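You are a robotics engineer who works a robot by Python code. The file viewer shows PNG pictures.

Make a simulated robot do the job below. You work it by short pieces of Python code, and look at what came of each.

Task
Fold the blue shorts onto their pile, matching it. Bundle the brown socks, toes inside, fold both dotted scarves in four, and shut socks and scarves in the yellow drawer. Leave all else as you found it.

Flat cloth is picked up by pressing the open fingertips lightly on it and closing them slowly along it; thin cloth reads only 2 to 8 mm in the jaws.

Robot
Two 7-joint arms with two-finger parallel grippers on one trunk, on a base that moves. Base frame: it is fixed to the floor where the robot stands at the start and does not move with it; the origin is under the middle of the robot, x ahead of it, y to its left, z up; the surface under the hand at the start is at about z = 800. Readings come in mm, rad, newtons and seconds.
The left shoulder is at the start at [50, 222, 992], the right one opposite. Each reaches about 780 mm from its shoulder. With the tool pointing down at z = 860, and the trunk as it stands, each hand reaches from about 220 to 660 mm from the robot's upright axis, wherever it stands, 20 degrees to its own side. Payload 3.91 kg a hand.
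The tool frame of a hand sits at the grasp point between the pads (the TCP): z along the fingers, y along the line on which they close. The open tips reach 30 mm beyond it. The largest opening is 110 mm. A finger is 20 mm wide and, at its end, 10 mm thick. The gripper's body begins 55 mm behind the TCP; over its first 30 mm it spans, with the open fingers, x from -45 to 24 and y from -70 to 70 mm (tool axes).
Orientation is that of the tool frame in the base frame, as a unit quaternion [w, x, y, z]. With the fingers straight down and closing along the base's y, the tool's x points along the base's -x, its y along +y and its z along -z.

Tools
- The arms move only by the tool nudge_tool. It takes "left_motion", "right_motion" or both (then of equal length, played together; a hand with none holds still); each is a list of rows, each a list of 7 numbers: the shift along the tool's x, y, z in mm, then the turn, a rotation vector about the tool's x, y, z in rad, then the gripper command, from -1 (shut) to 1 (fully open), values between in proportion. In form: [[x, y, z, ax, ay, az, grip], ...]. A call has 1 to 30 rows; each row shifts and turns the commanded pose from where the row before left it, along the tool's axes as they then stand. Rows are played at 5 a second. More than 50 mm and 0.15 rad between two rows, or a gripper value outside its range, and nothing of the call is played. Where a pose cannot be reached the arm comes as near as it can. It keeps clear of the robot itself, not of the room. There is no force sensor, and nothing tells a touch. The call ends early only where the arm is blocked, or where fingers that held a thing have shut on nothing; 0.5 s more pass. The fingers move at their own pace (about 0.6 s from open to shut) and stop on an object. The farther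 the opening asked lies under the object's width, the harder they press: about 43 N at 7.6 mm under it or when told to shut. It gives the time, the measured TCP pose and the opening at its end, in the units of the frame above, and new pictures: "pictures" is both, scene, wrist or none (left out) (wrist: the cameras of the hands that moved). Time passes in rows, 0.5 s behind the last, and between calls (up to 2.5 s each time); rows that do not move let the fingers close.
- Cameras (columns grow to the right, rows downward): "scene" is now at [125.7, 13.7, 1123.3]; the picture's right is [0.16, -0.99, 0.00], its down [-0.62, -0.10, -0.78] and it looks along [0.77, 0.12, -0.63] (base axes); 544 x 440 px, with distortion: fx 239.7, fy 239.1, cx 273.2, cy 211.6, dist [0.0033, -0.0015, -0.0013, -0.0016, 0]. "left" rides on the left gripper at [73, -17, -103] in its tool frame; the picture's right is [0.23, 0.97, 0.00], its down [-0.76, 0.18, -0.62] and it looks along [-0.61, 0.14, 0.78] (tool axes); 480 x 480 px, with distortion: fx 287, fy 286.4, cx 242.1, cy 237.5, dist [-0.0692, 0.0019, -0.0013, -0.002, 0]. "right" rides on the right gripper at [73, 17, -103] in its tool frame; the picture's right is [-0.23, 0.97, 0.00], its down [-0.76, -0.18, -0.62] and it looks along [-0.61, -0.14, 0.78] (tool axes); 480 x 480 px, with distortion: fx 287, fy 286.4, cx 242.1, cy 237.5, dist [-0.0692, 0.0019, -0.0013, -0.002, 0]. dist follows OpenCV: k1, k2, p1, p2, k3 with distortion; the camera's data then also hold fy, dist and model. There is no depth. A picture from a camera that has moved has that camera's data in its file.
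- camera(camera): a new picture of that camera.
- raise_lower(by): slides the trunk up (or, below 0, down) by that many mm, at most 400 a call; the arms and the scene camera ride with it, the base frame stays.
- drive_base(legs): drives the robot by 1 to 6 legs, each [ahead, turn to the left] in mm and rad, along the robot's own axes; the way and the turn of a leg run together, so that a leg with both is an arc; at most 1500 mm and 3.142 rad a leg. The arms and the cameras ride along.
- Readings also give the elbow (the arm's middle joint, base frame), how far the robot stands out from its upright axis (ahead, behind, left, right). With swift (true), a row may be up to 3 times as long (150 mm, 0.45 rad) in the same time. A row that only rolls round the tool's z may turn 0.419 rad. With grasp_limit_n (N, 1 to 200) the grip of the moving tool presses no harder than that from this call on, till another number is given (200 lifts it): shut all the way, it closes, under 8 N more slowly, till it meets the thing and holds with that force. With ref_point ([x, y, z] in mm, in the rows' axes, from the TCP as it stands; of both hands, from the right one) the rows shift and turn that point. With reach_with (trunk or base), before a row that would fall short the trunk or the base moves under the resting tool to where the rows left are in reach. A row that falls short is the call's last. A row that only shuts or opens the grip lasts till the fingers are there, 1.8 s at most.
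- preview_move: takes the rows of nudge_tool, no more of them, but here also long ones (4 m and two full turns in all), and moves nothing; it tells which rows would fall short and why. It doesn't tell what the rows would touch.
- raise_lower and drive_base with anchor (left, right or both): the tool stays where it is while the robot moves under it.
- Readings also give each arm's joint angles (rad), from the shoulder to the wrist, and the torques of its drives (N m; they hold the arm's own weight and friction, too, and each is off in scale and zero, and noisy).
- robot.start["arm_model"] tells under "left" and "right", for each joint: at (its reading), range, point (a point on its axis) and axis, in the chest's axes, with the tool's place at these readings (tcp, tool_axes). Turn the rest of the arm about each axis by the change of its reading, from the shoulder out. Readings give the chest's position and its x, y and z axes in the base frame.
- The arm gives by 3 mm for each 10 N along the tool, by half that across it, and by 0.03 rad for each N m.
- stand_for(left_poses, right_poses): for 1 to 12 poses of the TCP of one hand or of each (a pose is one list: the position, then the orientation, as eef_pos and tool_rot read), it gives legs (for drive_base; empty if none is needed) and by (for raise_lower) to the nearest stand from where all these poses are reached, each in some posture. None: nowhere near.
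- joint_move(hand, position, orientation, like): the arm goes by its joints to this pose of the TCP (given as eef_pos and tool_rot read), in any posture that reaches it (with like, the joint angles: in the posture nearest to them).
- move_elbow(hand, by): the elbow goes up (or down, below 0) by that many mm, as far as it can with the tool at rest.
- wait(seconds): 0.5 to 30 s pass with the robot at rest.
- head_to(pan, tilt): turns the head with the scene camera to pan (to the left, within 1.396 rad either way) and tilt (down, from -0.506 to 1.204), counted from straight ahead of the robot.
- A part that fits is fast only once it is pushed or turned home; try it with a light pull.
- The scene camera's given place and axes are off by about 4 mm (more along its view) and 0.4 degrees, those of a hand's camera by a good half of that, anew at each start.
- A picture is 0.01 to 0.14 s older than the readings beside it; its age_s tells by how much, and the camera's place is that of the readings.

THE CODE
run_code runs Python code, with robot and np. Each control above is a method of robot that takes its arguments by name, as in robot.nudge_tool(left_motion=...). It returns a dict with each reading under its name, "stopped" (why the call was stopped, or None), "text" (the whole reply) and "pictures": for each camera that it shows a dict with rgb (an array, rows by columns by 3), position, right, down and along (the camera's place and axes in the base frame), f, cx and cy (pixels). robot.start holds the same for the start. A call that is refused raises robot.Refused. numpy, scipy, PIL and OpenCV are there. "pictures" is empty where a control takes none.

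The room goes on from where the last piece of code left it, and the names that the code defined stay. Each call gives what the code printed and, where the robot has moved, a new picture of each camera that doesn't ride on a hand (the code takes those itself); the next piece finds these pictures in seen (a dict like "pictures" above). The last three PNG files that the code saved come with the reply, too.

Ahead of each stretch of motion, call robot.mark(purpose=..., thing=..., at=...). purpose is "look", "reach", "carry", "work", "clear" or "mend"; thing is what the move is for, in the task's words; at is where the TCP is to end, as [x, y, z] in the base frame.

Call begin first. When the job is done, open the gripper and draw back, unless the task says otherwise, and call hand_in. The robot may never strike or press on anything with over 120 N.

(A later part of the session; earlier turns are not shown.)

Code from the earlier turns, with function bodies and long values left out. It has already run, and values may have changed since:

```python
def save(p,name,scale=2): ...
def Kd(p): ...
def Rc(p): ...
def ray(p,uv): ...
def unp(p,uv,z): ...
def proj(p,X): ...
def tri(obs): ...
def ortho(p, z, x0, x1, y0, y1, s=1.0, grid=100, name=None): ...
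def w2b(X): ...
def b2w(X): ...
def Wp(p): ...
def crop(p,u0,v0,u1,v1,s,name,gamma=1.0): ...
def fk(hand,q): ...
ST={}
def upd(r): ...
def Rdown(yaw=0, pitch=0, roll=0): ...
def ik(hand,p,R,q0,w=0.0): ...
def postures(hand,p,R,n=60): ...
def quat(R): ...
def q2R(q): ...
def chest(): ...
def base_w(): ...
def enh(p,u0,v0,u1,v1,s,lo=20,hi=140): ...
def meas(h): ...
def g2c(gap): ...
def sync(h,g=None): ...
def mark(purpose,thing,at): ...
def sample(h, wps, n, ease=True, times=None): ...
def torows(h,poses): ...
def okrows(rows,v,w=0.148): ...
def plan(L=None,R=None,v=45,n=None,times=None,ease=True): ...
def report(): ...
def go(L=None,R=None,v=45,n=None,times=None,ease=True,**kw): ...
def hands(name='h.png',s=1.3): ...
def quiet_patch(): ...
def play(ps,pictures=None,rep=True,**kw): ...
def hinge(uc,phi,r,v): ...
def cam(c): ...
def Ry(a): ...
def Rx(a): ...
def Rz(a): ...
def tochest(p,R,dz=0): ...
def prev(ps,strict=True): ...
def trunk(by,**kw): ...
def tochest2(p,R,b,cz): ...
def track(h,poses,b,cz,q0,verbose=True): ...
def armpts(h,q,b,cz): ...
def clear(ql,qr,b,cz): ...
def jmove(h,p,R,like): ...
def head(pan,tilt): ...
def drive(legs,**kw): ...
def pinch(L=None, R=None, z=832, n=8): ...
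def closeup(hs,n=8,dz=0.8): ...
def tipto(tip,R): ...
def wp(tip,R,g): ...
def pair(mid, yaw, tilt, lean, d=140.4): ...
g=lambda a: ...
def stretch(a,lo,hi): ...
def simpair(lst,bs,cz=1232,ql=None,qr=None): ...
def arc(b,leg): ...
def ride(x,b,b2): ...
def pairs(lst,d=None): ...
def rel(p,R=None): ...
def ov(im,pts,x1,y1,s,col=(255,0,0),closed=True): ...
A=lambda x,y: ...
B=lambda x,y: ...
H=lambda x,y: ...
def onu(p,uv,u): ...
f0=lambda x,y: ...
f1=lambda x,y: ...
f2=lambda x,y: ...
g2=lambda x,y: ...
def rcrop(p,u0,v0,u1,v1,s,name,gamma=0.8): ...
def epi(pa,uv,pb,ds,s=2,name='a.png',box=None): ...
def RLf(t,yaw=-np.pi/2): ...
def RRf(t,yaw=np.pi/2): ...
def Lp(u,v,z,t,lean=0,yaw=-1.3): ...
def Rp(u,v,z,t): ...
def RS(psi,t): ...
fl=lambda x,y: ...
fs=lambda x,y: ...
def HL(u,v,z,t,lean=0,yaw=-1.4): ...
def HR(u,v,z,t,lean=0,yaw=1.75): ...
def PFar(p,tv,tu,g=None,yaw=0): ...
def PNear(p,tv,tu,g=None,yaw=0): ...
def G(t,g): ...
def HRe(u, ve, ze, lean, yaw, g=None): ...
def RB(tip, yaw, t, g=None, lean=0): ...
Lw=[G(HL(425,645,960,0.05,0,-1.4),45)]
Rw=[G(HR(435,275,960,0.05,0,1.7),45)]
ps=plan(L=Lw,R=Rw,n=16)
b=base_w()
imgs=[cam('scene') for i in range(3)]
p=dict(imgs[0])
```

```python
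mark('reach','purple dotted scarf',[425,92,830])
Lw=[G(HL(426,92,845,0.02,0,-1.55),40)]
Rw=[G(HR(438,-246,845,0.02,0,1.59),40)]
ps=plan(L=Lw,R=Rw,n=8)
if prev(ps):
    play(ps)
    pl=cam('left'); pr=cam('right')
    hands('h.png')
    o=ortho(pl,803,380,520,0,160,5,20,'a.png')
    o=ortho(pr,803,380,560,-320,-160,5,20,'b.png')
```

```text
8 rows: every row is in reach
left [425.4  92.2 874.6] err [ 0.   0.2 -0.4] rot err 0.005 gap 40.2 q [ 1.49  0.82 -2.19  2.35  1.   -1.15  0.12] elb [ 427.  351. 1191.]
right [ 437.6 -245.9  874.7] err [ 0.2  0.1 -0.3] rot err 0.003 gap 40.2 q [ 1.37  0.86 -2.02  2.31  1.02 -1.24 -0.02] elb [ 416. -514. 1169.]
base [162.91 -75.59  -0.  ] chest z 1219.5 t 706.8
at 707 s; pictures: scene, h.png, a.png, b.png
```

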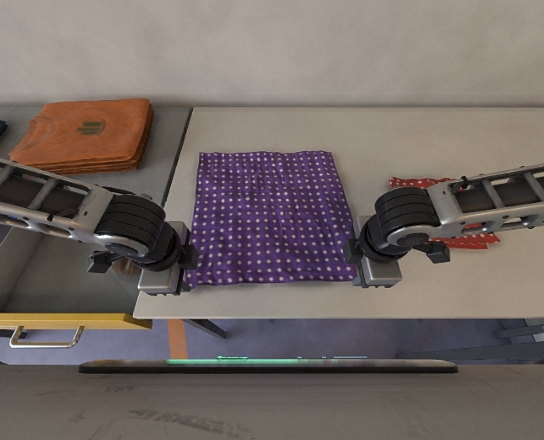

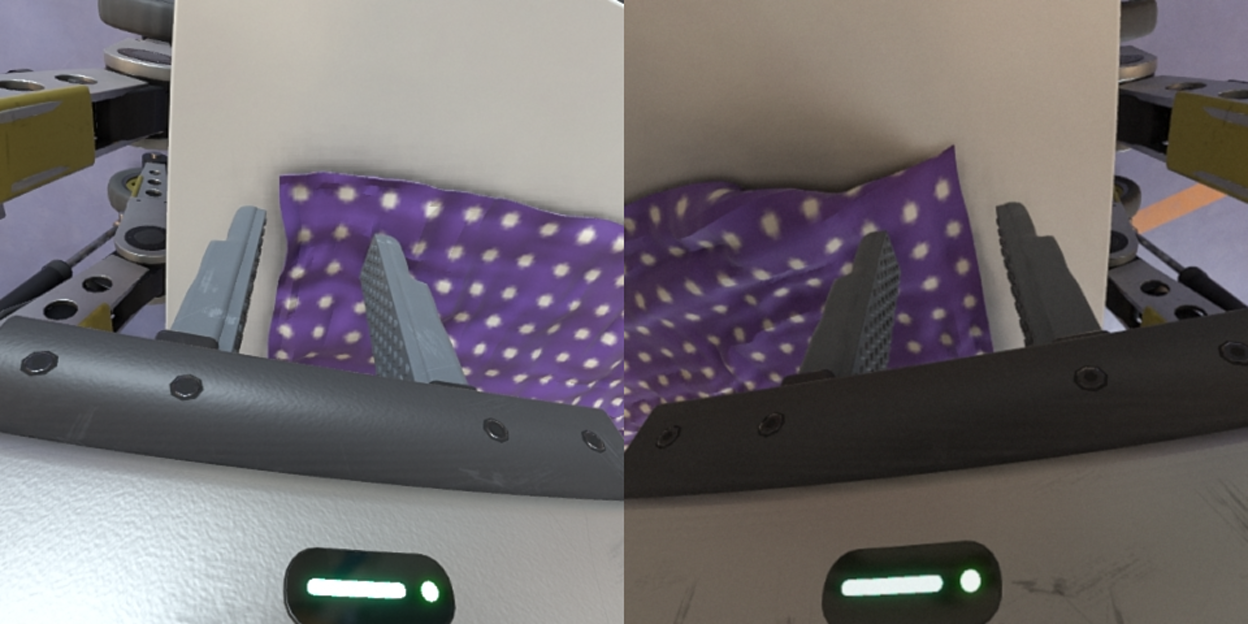

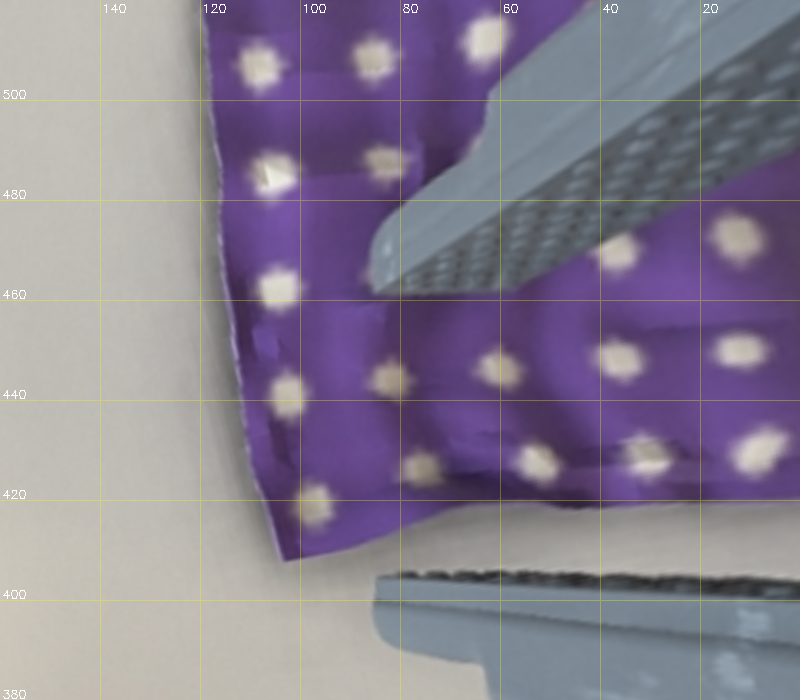

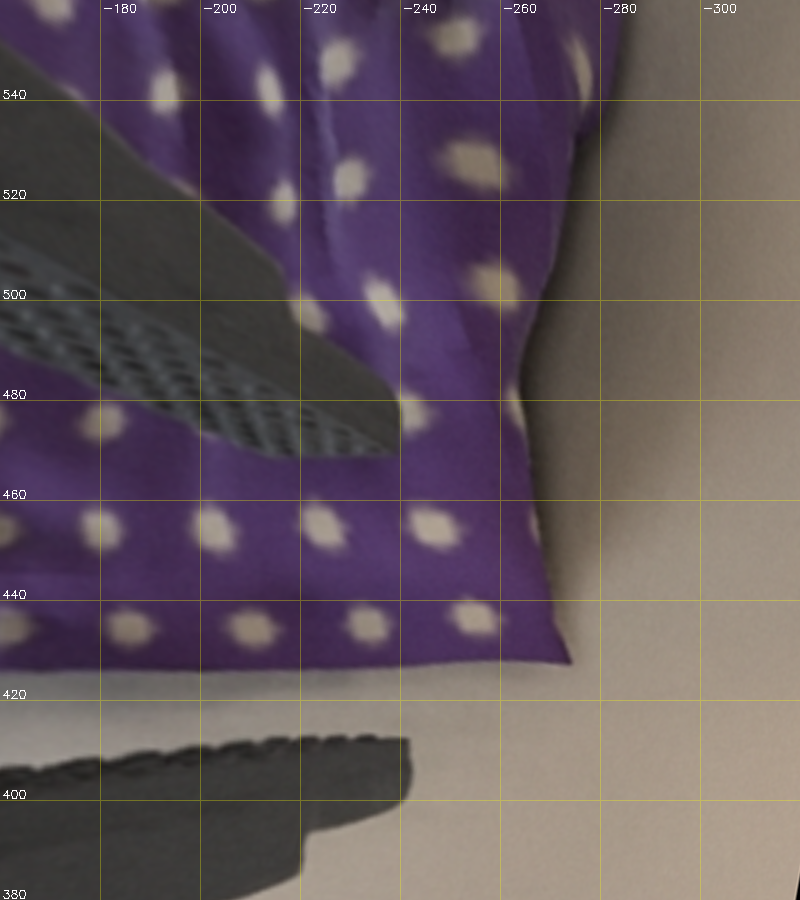

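```python
A=[421,92]; B=[435,-250]
ps=plan(L=[G(HL(*A,799.7,0.01,0,-1.55),40)],R=[G(HR(*B,799.7,0.01,0,1.59),40)],n=5)
if prev(ps):
    play(ps,rep=False)
    ps=plan(L=[G(HL(*A,800.3,0.01,0,-1.55),0)]*2,R=[G(HR(*B,800.3,0.01,0,1.59),0)]*2,times=[8,10],n=10,ease=False)
    play(ps)
    mark('work','purple dotted scarf',[440,92,900])
    ps=plan(L=[G(HL(A[0]+12,A[1],870,0.01,0,-1.55),0)],R=[G(HR(B[0]+6,B[1],870,0.01,0,1.59),0)],n=5)
    play(ps)
    hands('h.png')
```

```text
5 rows: every row is in reach
left [420.9  91.4 831.4] err [ 0.2 -0.6  1.1] rot err 0.009 gap 1.8 q [ 1.33  0.81 -2.17  2.25  0.89 -1.12  0.11] elb [ 425.  348. 1157.]
right [ 434.8 -249.7  831.9] err [0.1 0.3 1.6] rot err 0.005 gap 1.8 q [ 1.26  0.83 -2.06  2.21  0.92 -1.17 -0.02] elb [ 415. -509. 1146.]
base [162.91 -75.59  -0.  ] chest z 1219.3 t 711.7
left [433.4  91.7 899.9] err [ 0.7 -0.3 -0.1] rot err 0.006 gap 1.8 q [ 1.5   0.87 -2.08  2.37  1.1  -1.22  0.05] elb [ 419.  361. 1196.]
right [ 441.  -249.5  899.8] err [ 0.3  0.5 -0.2] rot err 0.004 gap 1.8 q [ 1.43  0.89 -1.99  2.34  1.11 -1.27 -0.05] elb [ 413. -520. 1184.]
base [162.91 -75.59  -0.  ] chest z 1219.5 t 713.3
at 713 s; pictures: scene, h.png
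```

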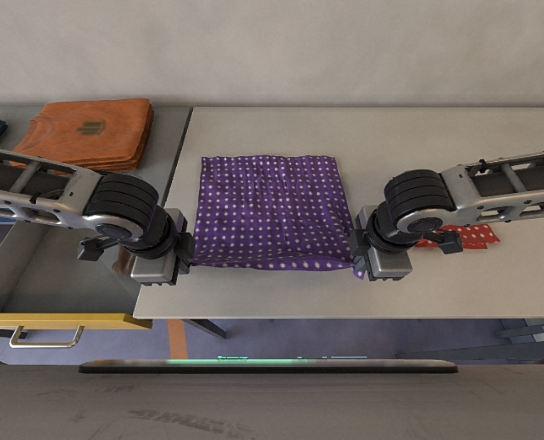

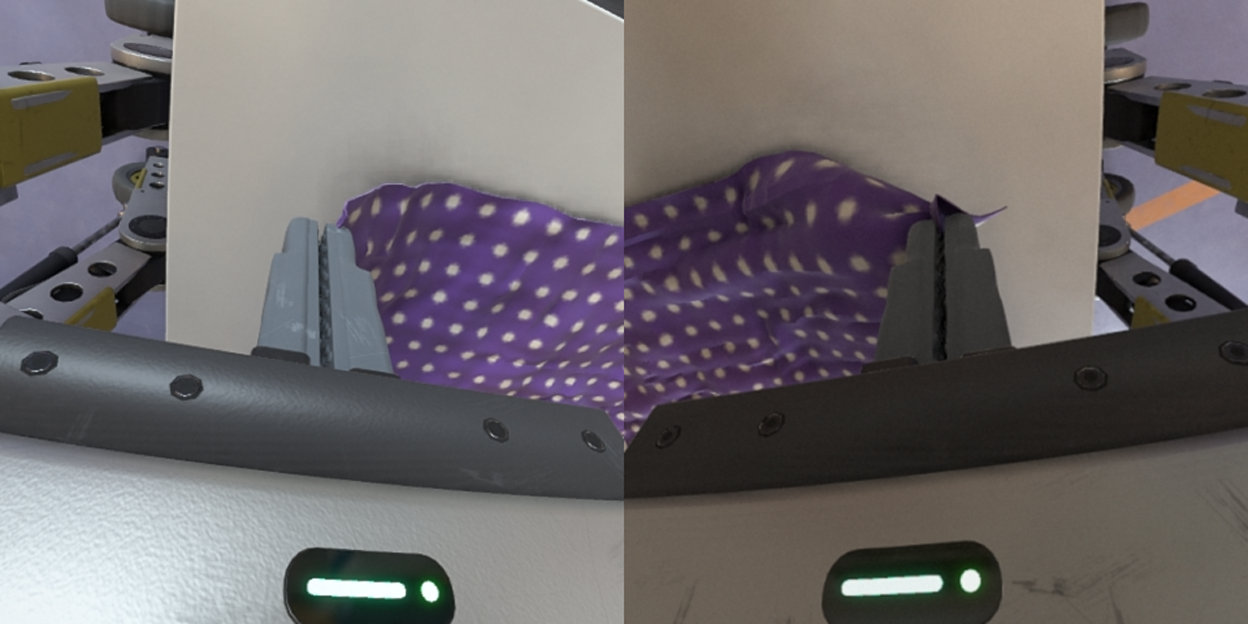

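```python
mark('work','purple dotted scarf',[505,100,1115])
Lw=[G(HL(465,95,980,0.03,0,-1.57),0),G(HL(505,100,1085,0.05,0,-1.57),0)]
Rw=[G(HR(468,-248,980,0.03,0,1.57),0),G(HR(505,-244,1085,0.05,0,1.57),0)]
ps=plan(L=Lw,R=Rw,n=12)
if prev(ps):
    play(ps)
    pl=cam('left'); pr=cam('right'); p=cam('scene')
    hands('h.png')
    o=ortho(pl,802,450,850,-320,200,1.8,50,'a.png')
    o=ortho(pr,802,450,850,-320,200,1.8,50,'b.png')
```

```text
12 rows: every row is in reach
left [ 503.4   99.4 1115.4] err [-0.1 -0.6  0.4] rot err 0.004 gap 1.8 q [ 2.02  0.93 -1.74  2.23  1.85 -1.55 -0.29] elb [ 392.  370. 1301.]
right [ 504.4 -243.3 1115.7] err [0.9 0.7 0.7] rot err 0.008 gap 1.8 q [ 1.9   0.89 -1.6   2.21  1.83 -1.61 -0.25] elb [ 407. -518. 1284.]
base [162.91 -75.59  -0.  ] chest z 1219.0 t 716.4
at 717 s; pictures: scene, h.png, a.png, b.png
```

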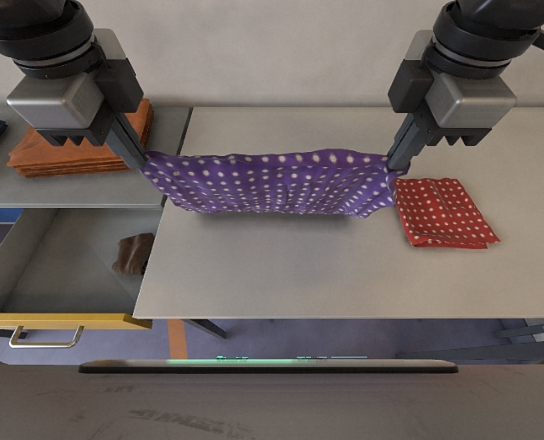

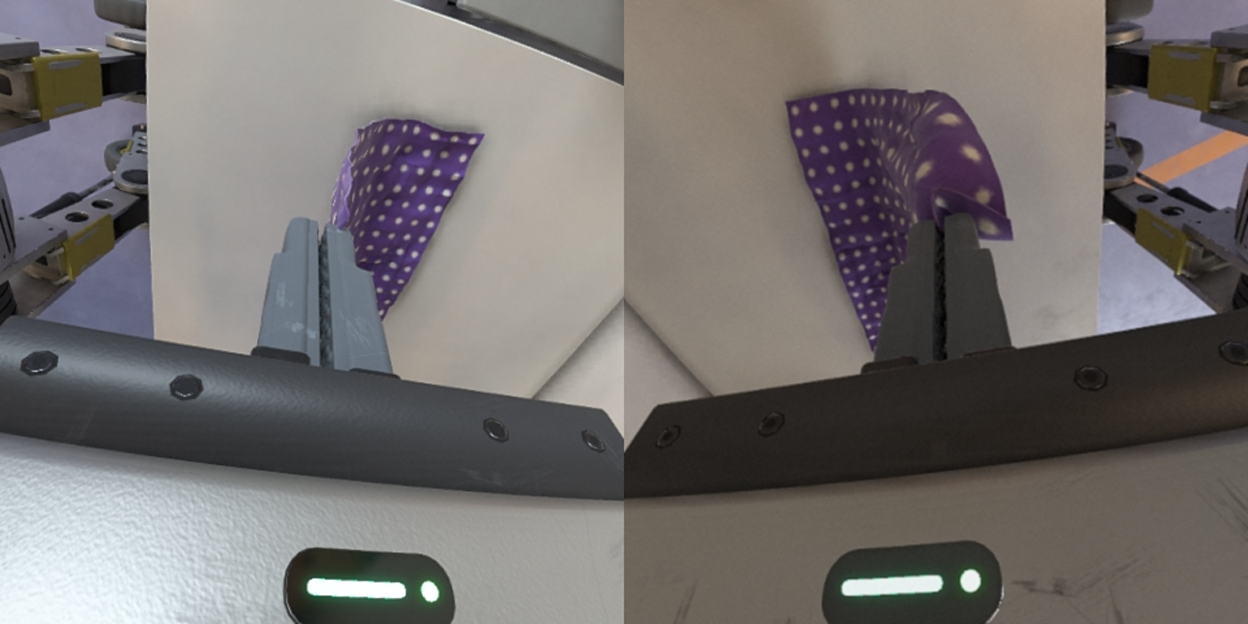

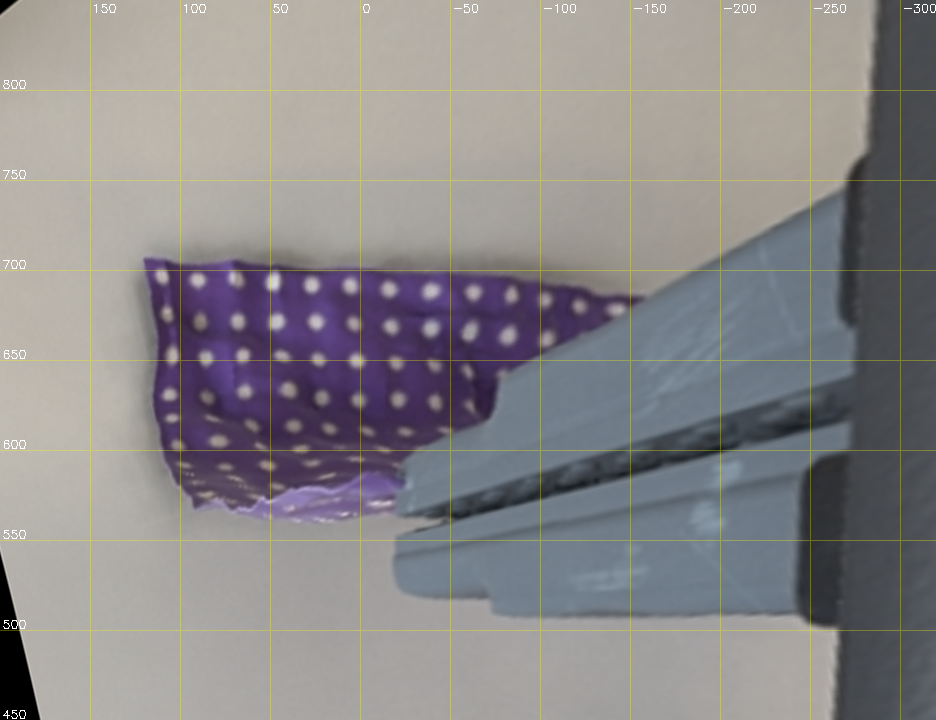

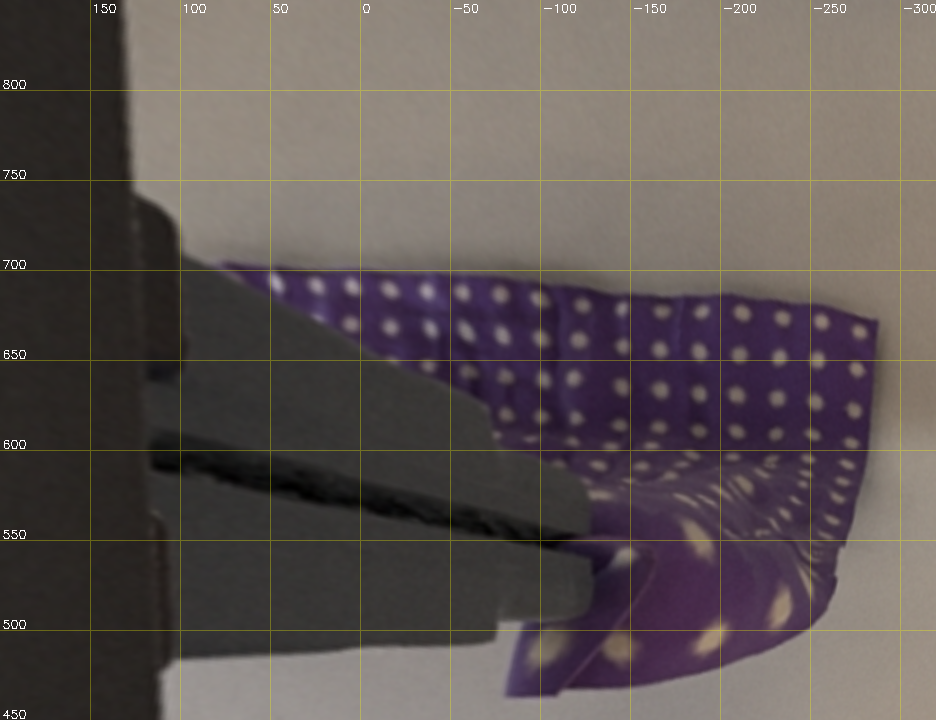

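```python
mark('work','purple dotted scarf',[695,101,842])
ax=np.array([np.cos(-0.075),np.sin(-0.075)])
EL=np.array([691,101.]); ER=np.array([665,-242.])
path=[(-186,1010,0.05),(-130,985,0.02),(-70,935,-0.03),(-22,872,-0.1),(0,813,-0.15)]
Lw=[G(HL(*(EL+d*ax),z,t,0,-1.64),0) for d,z,t in path]
Rw=[G(HR(*(ER+d*ax),z,t,0,1.50),0) for d,z,t in path]
ps=plan(L=Lw,R=Rw,times=[5,9,13,17,22],n=22)
if prev(ps):
    play(ps)
    pl=cam('left'); pr=cam('right'); p=cam('scene')
    hands('h.png')
    o=ortho(p,803,420,800,-340,200,1.8,50,'o.png')
```

```text
22 rows: every row is in reach
left [695.4 100.6 843.1] err [-0.1 -0.4  0.4] rot err 0.009 gap 1.8 q [ 1.35  0.36 -1.87  0.92  1.72 -1.26 -1.09] elb [ 492.  230. 1149.]
right [ 669.8 -241.2  843.6] err [0.3 0.8 0.9] rot err 0.005 gap 1.8 q [ 1.33  0.41 -1.82  1.09  1.62 -1.28 -0.82] elb [ 486. -400. 1145.]
base [162.91 -75.59  -0.  ] chest z 1217.0 t 721.4
at 721 s; pictures: scene, h.png, o.png
```

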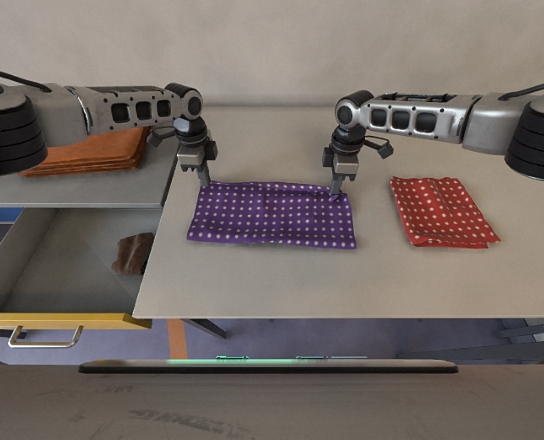

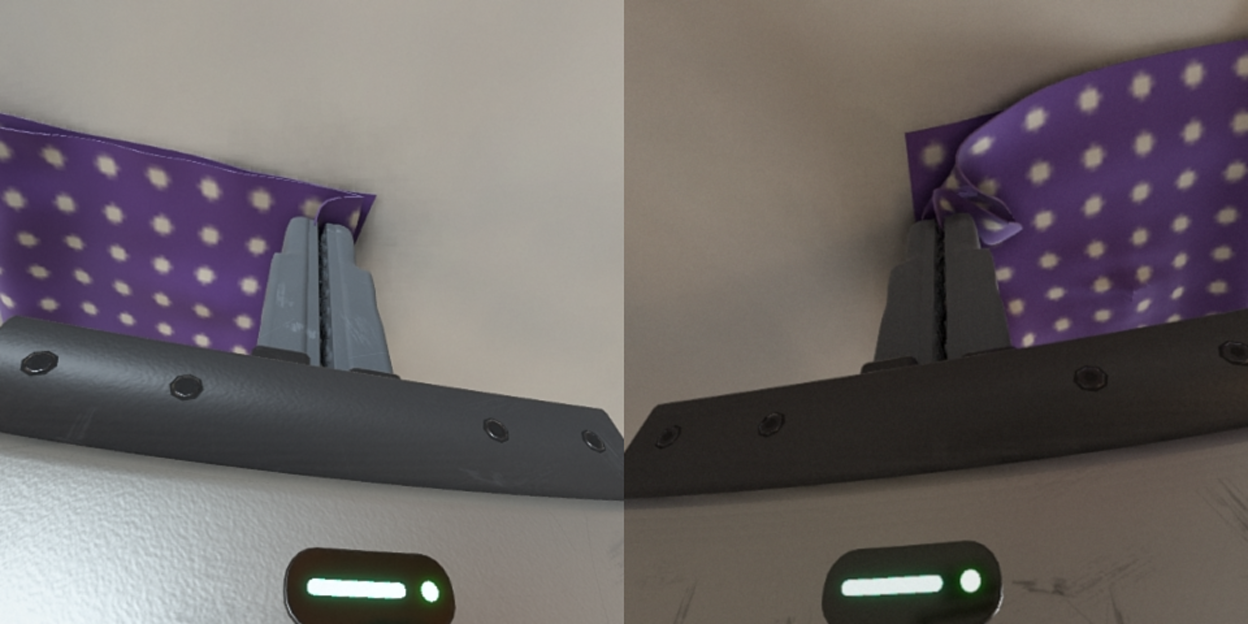

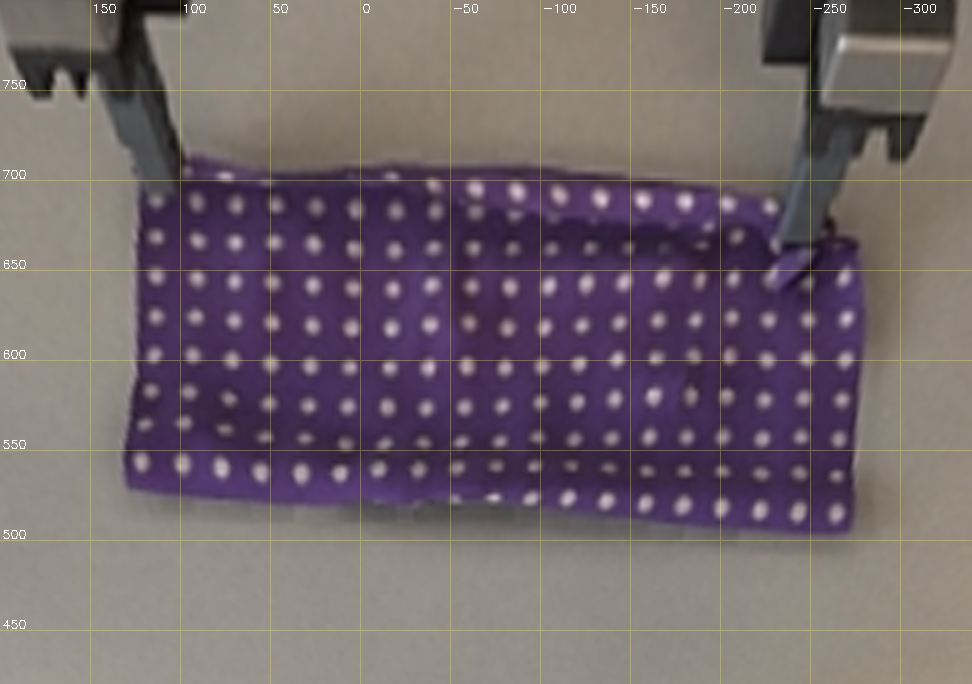

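```python
crop(pr,180,40,400,260,4,'a.png',0.6)
crop(pl,160,100,340,260,5,'b.png',0.6)
crop(p,280,160,370,230,11,'c.png',0.6)
```

```text
at 721 s; pictures: a.png, b.png, c.png
```

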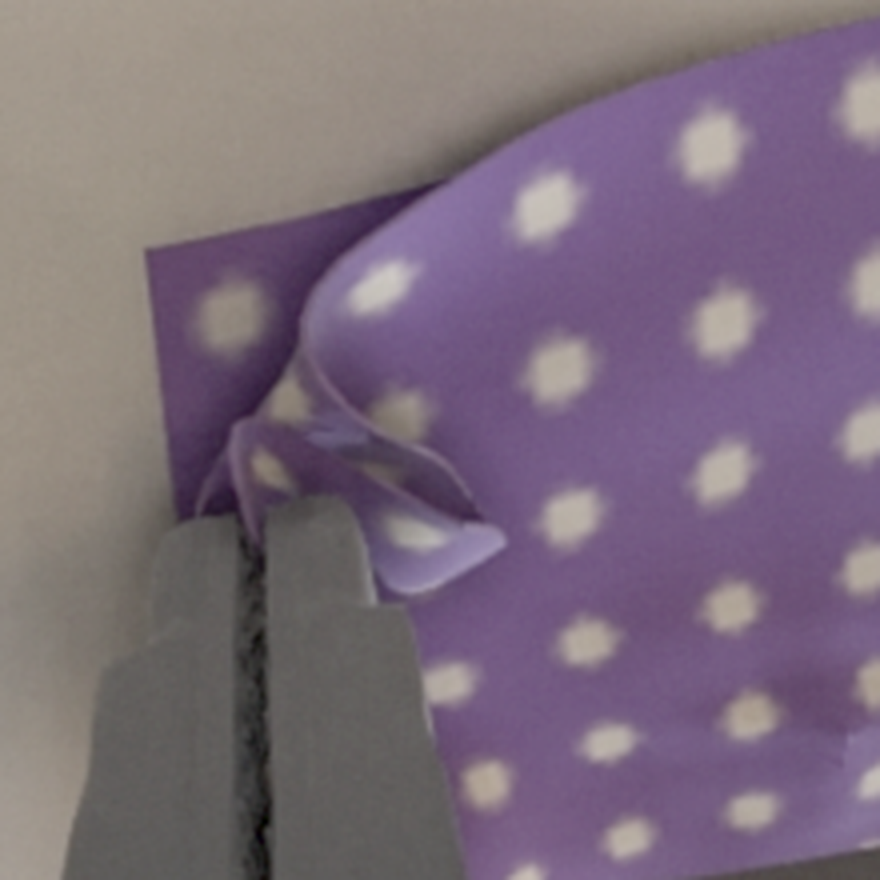

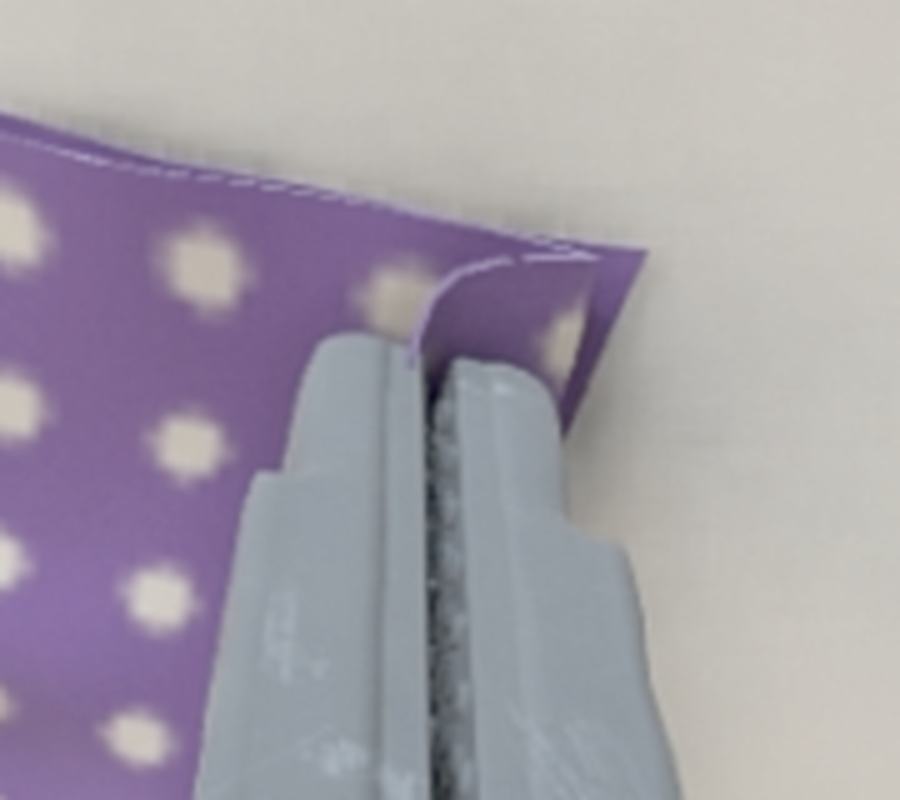

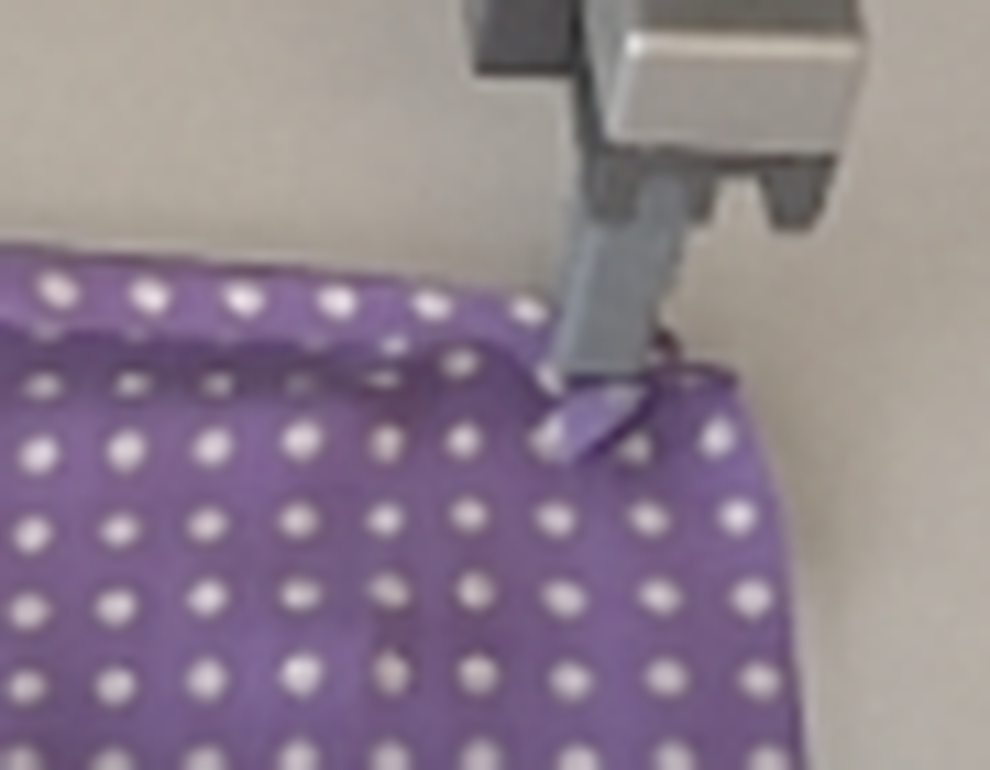

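```python
mark('clear','purple dotted scarf',[640,-200,900])
Lw=[G(HL(691,101,811,-0.15,0,-1.64),20),G(HL(690,100,860,-0.1,0,-1.6),30),G(RB([590,0,890],-0.7,0.05),46),G(RB([545,-70,875],-0.06,0.12),46)]
Rw=[G(HR(673,-243,812,-0.15,0,1.50),22),G(HR(678,-246,860,-0.1,0,1.55),35),G(PFar([660,-250,885],0,0.0,None,-0.9),60),G(PFar([645,-245,880],0,0.0,None,-0.3),60)]
print(PFar([645,-245,880],0,0.0,None,-0.9)[1][:,0],HR(678,-246,860,-0.1,0,1.55)[1][:,0])
ps=plan(L=Lw,R=Rw,times=[3,7,14,20],n=20)
print(prev(ps))
```

```text
[ 0.62 -0.78  0.  ] [-0.02 -1.    0.  ]
20 rows: every row is in reach
True
at 721 s; pictures: scene
```

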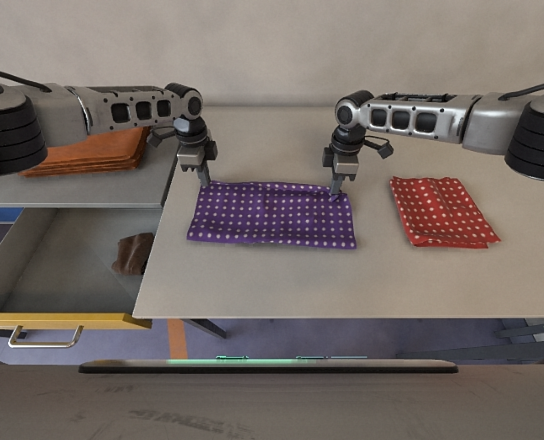

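```python
Lw=[G(HL(691,101,811,-0.15,0,-1.64),20),G(HL(690,100,860,-0.1,0,-1.6),30),G(RB([600,30,890],-0.8,0.05),46),G(RB([545,-50,875],-0.06,0.12),46)]
Rw=[G(HR(673,-243,812,-0.15,0,1.50),22),G(HR(678,-246,860,-0.1,0,1.55),30),G(PFar([650,-232,875],0,0.0,None,-1.1),30),G(PFar([622,-212,865],0,0.0,None,-0.8),24)]
ps=plan(L=Lw,R=Rw,times=[3,7,14,20],n=20)
if prev(ps):
    play(ps)
    pl=cam('left'); pr=cam('right'); p=cam('scene')
    hands('h.png')
    o=ortho(pr,805,580,740,-330,-130,4.5,20,'a.png')
    o=ortho(p,803,420,800,-340,200,1.8,50,'o.png')
```

```text
20 rows: every row is in reach
left [541.3 -49.4 904.2] err [-0.2  0.4 -0.6] rot err 0.002 gap 46.5 q [ 1.51  0.33 -1.94  1.87  1.26 -1.22  1.57] elb [ 502.  222. 1194.]
right [ 622.2 -211.5  895.1] err [0.2 0.5 0.1] rot err 0.006 gap 24.5 q [ 1.46  0.55 -1.85  1.59  1.46 -1.23 -1.27] elb [ 475. -439. 1184.]
base [162.91 -75.59  -0.  ] chest z 1219.9 t 725.8
at 726 s; pictures: scene, h.png, a.png, o.png
```

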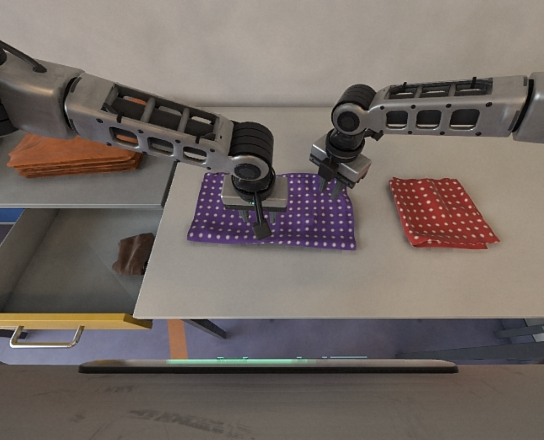

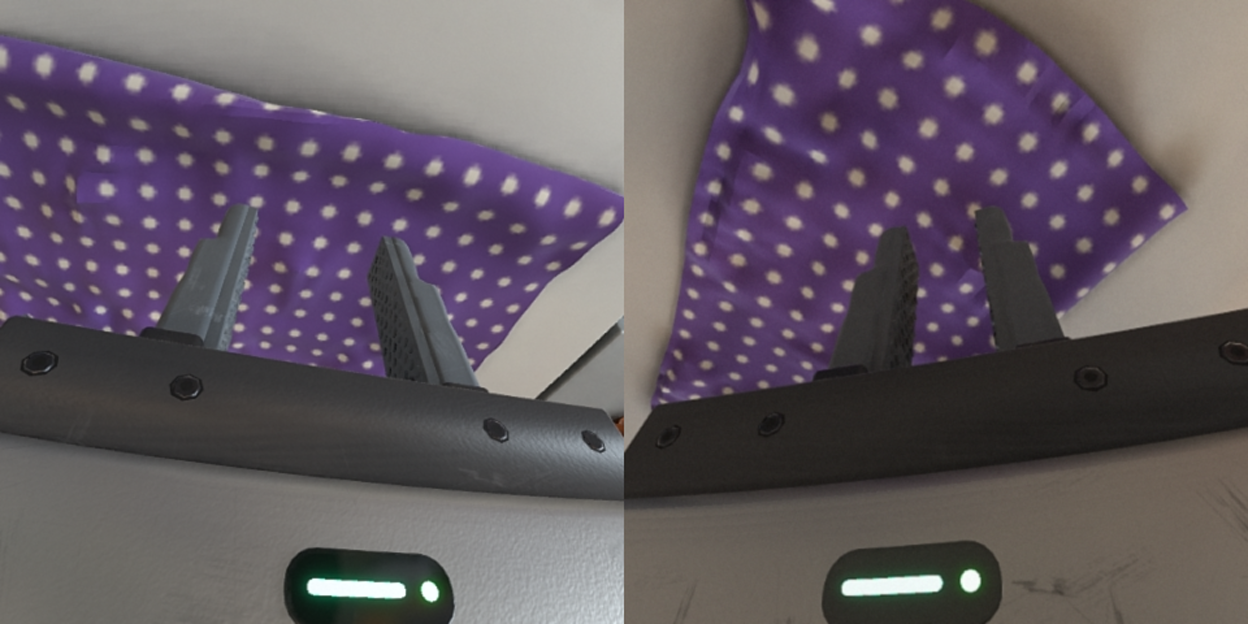

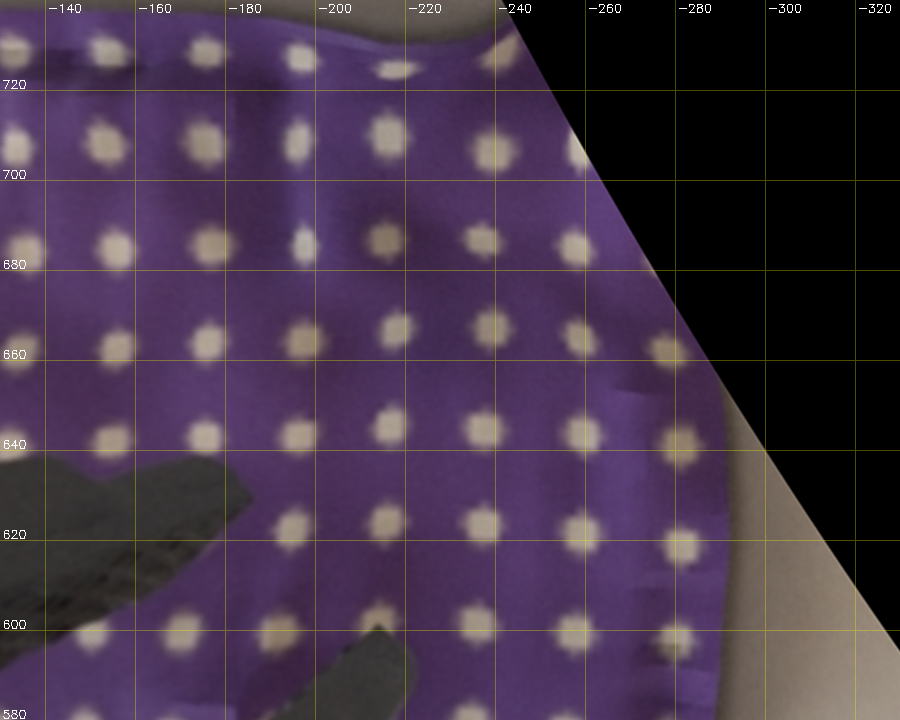

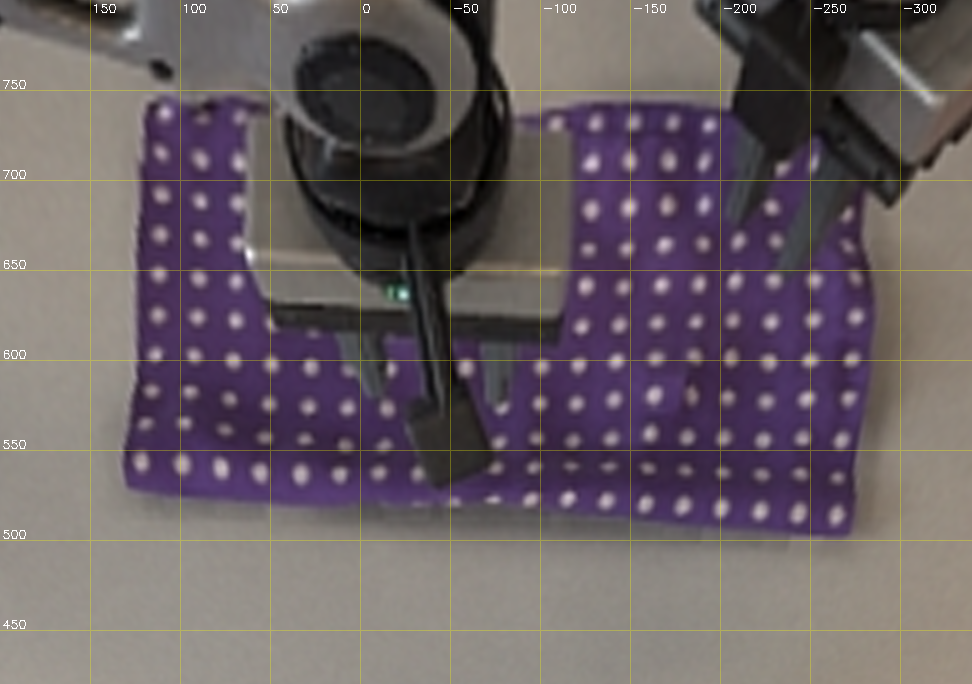

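```python
mark('mend','purple dotted scarf',[735,100,830])
Lw=[G(RB([640,40,880],-0.8,0.1),40),G(HL(730,100,852,0.08,0,-1.6),36)]
Rw=[G(PFar([680,-232,868],0,0.04,None,-1.2),30),G(HR(724,-248,852,0.08,0,1.54),36)]
ps=plan(L=Lw,R=Rw,n=14)
if prev(ps):
    play(ps)
    pl=cam('left'); pr=cam('right'); p=cam('scene')
    hands('h.png')
    oa=ortho(pl,803,660,780,20,160,4,20,'a.png')
    ob=ortho(pr,803,660,780,-310,-170,4,20,'b.png')
    from PIL import Image
    A_=Image.open('a.png'); B_=Image.open('b.png'); C_=Image.new('RGB',(A_.width+B_.width+10,A_.height)); C_.paste(A_,(0,0)); C_.paste(B_,(A_.width+10,0)); C_.save('a.png')
    import os; os.remove('b.png')
    o=ortho(p,803,420,800,-340,200,1.8,50,'o.png')
```

```text
14 rows: every row is in reach
left [728.4 100.8 882.8] err [0.8 0.8 0.9] rot err 0.005 gap 37.4 q [ 1.45  0.43 -1.91  1.09  1.6  -1.11 -0.92] elb [ 491.  250. 1181.]
right [ 721.3 -247.3  881.7] err [-0.3  0.7 -0.2] rot err 0.003 gap 36.4 q [ 1.4   0.44 -1.8   1.13  1.49 -1.17 -0.81] elb [ 487. -409. 1167.]
base [162.91 -75.59  -0.  ] chest z 1219.9 t 729.0
at 729 s; pictures: scene, h.png, a.png, o.png
```

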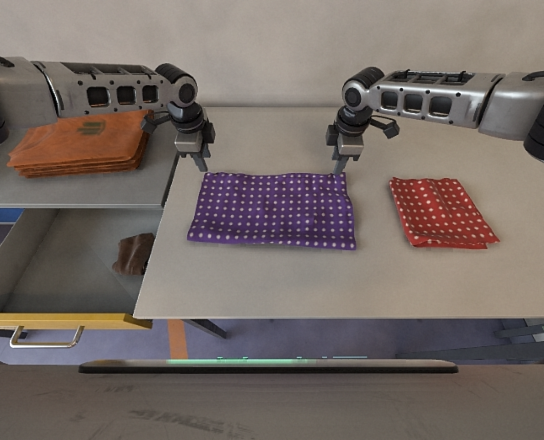

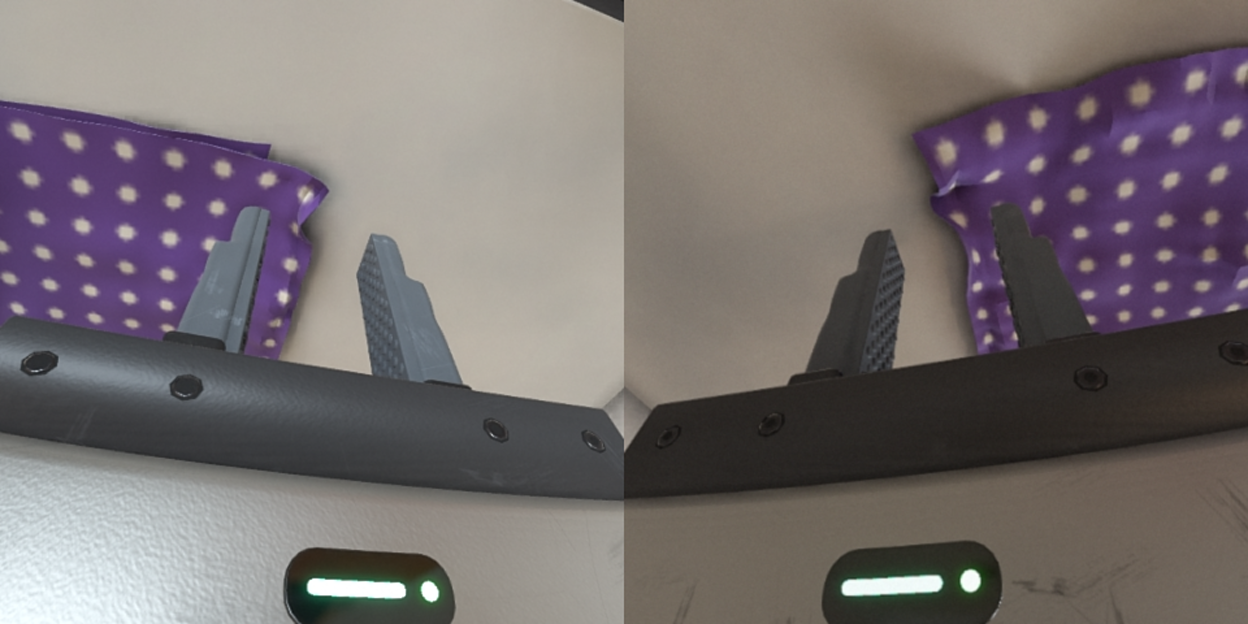

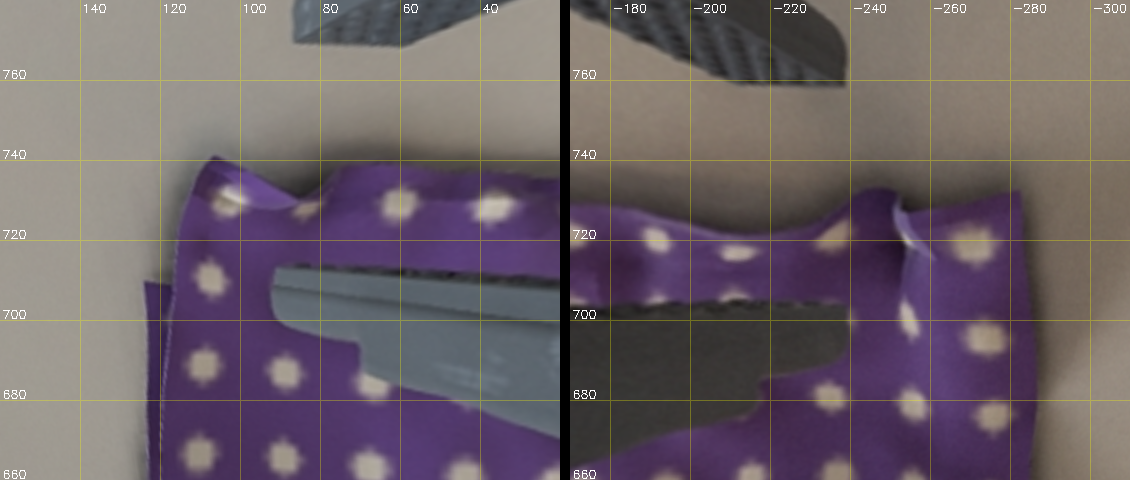

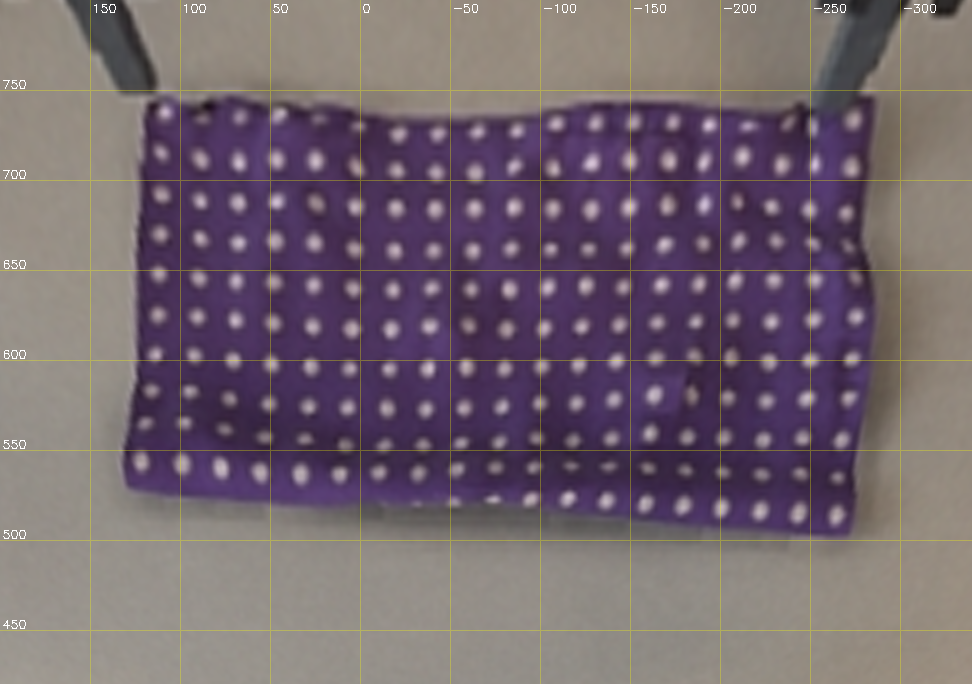

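```python
A=[736,97]; B=[726,-268]
ps=plan(L=[HL(*A,800.2,0.03,0,-1.6)],R=[HR(*B,800.2,0.03,0,1.56)],n=5)
if prev(ps):
    play(ps,rep=False)
    ps=plan(L=[G(HL(*A,800.6,0.03,0,-1.6),0)]*2,R=[G(HR(*B,800.6,0.03,0,1.56),0)]*2,times=[7,9],n=9,ease=False)
    play(ps)
    mark('work','purple dotted scarf',[706,100,890])
    ps=plan(L=[G(HL(A[0]-28,A[1]+2,860,0.0,0,-1.6),0)],R=[G(HR(B[0]-28,B[1]+2,860,0.0,0,1.56),0)],n=5)
    play(ps)
    pl=cam('left'); pr=cam('right'); p=cam('scene')
    hands('h.png')
    oa=ortho(pl,802,620,780,20,160,4,20,'a.png')
    ob=ortho(pr,802,620,780,-320,-180,4,20,'b.png')
    A_=Image.open('a.png'); B_=Image.open('b.png'); C_=Image.new('RGB',(A_.width+B_.width+10,A_.height)); C_.paste(A_,(0,0)); C_.paste(B_,(A_.width+10,0)); C_.save('a.png'); os.remove('b.png')
```

```text
5 rows: every row is in reach
left [735.4  97.6 832.1] err [0.3 0.6 1.5] rot err 0.004 gap 1.8 q [ 1.32  0.3  -1.87  0.81  1.64 -1.11 -1.06] elb [ 495.  213. 1142.]
right [ 725.  -267.4  832. ] err [-0.1  0.6  1.4] rot err 0.004 gap 0.0 q [ 1.3   0.37 -1.81  0.91  1.56 -1.13 -0.99] elb [ 487. -391. 1139.]
base [162.91 -75.59  -0.  ] chest z 1219.3 t 737.7
left [708.   99.2 890.3] err [0.  0.2 0.3] rot err 0.005 gap 1.8 q [ 1.47  0.45 -1.9   1.15  1.64 -1.19 -0.9 ] elb [ 489.  256. 1186.]
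right [ 697.4 -265.2  889.6] err [-0.6  0.8 -0.4] rot err 0.002 gap 0.0 q [ 1.41  0.51 -1.79  1.21  1.54 -1.24 -0.84] elb [ 479. -429. 1173.]
base [162.91 -75.59  -0.  ] chest z 1220.4 t 739.7
at 740 s; pictures: scene, h.png, a.png
```

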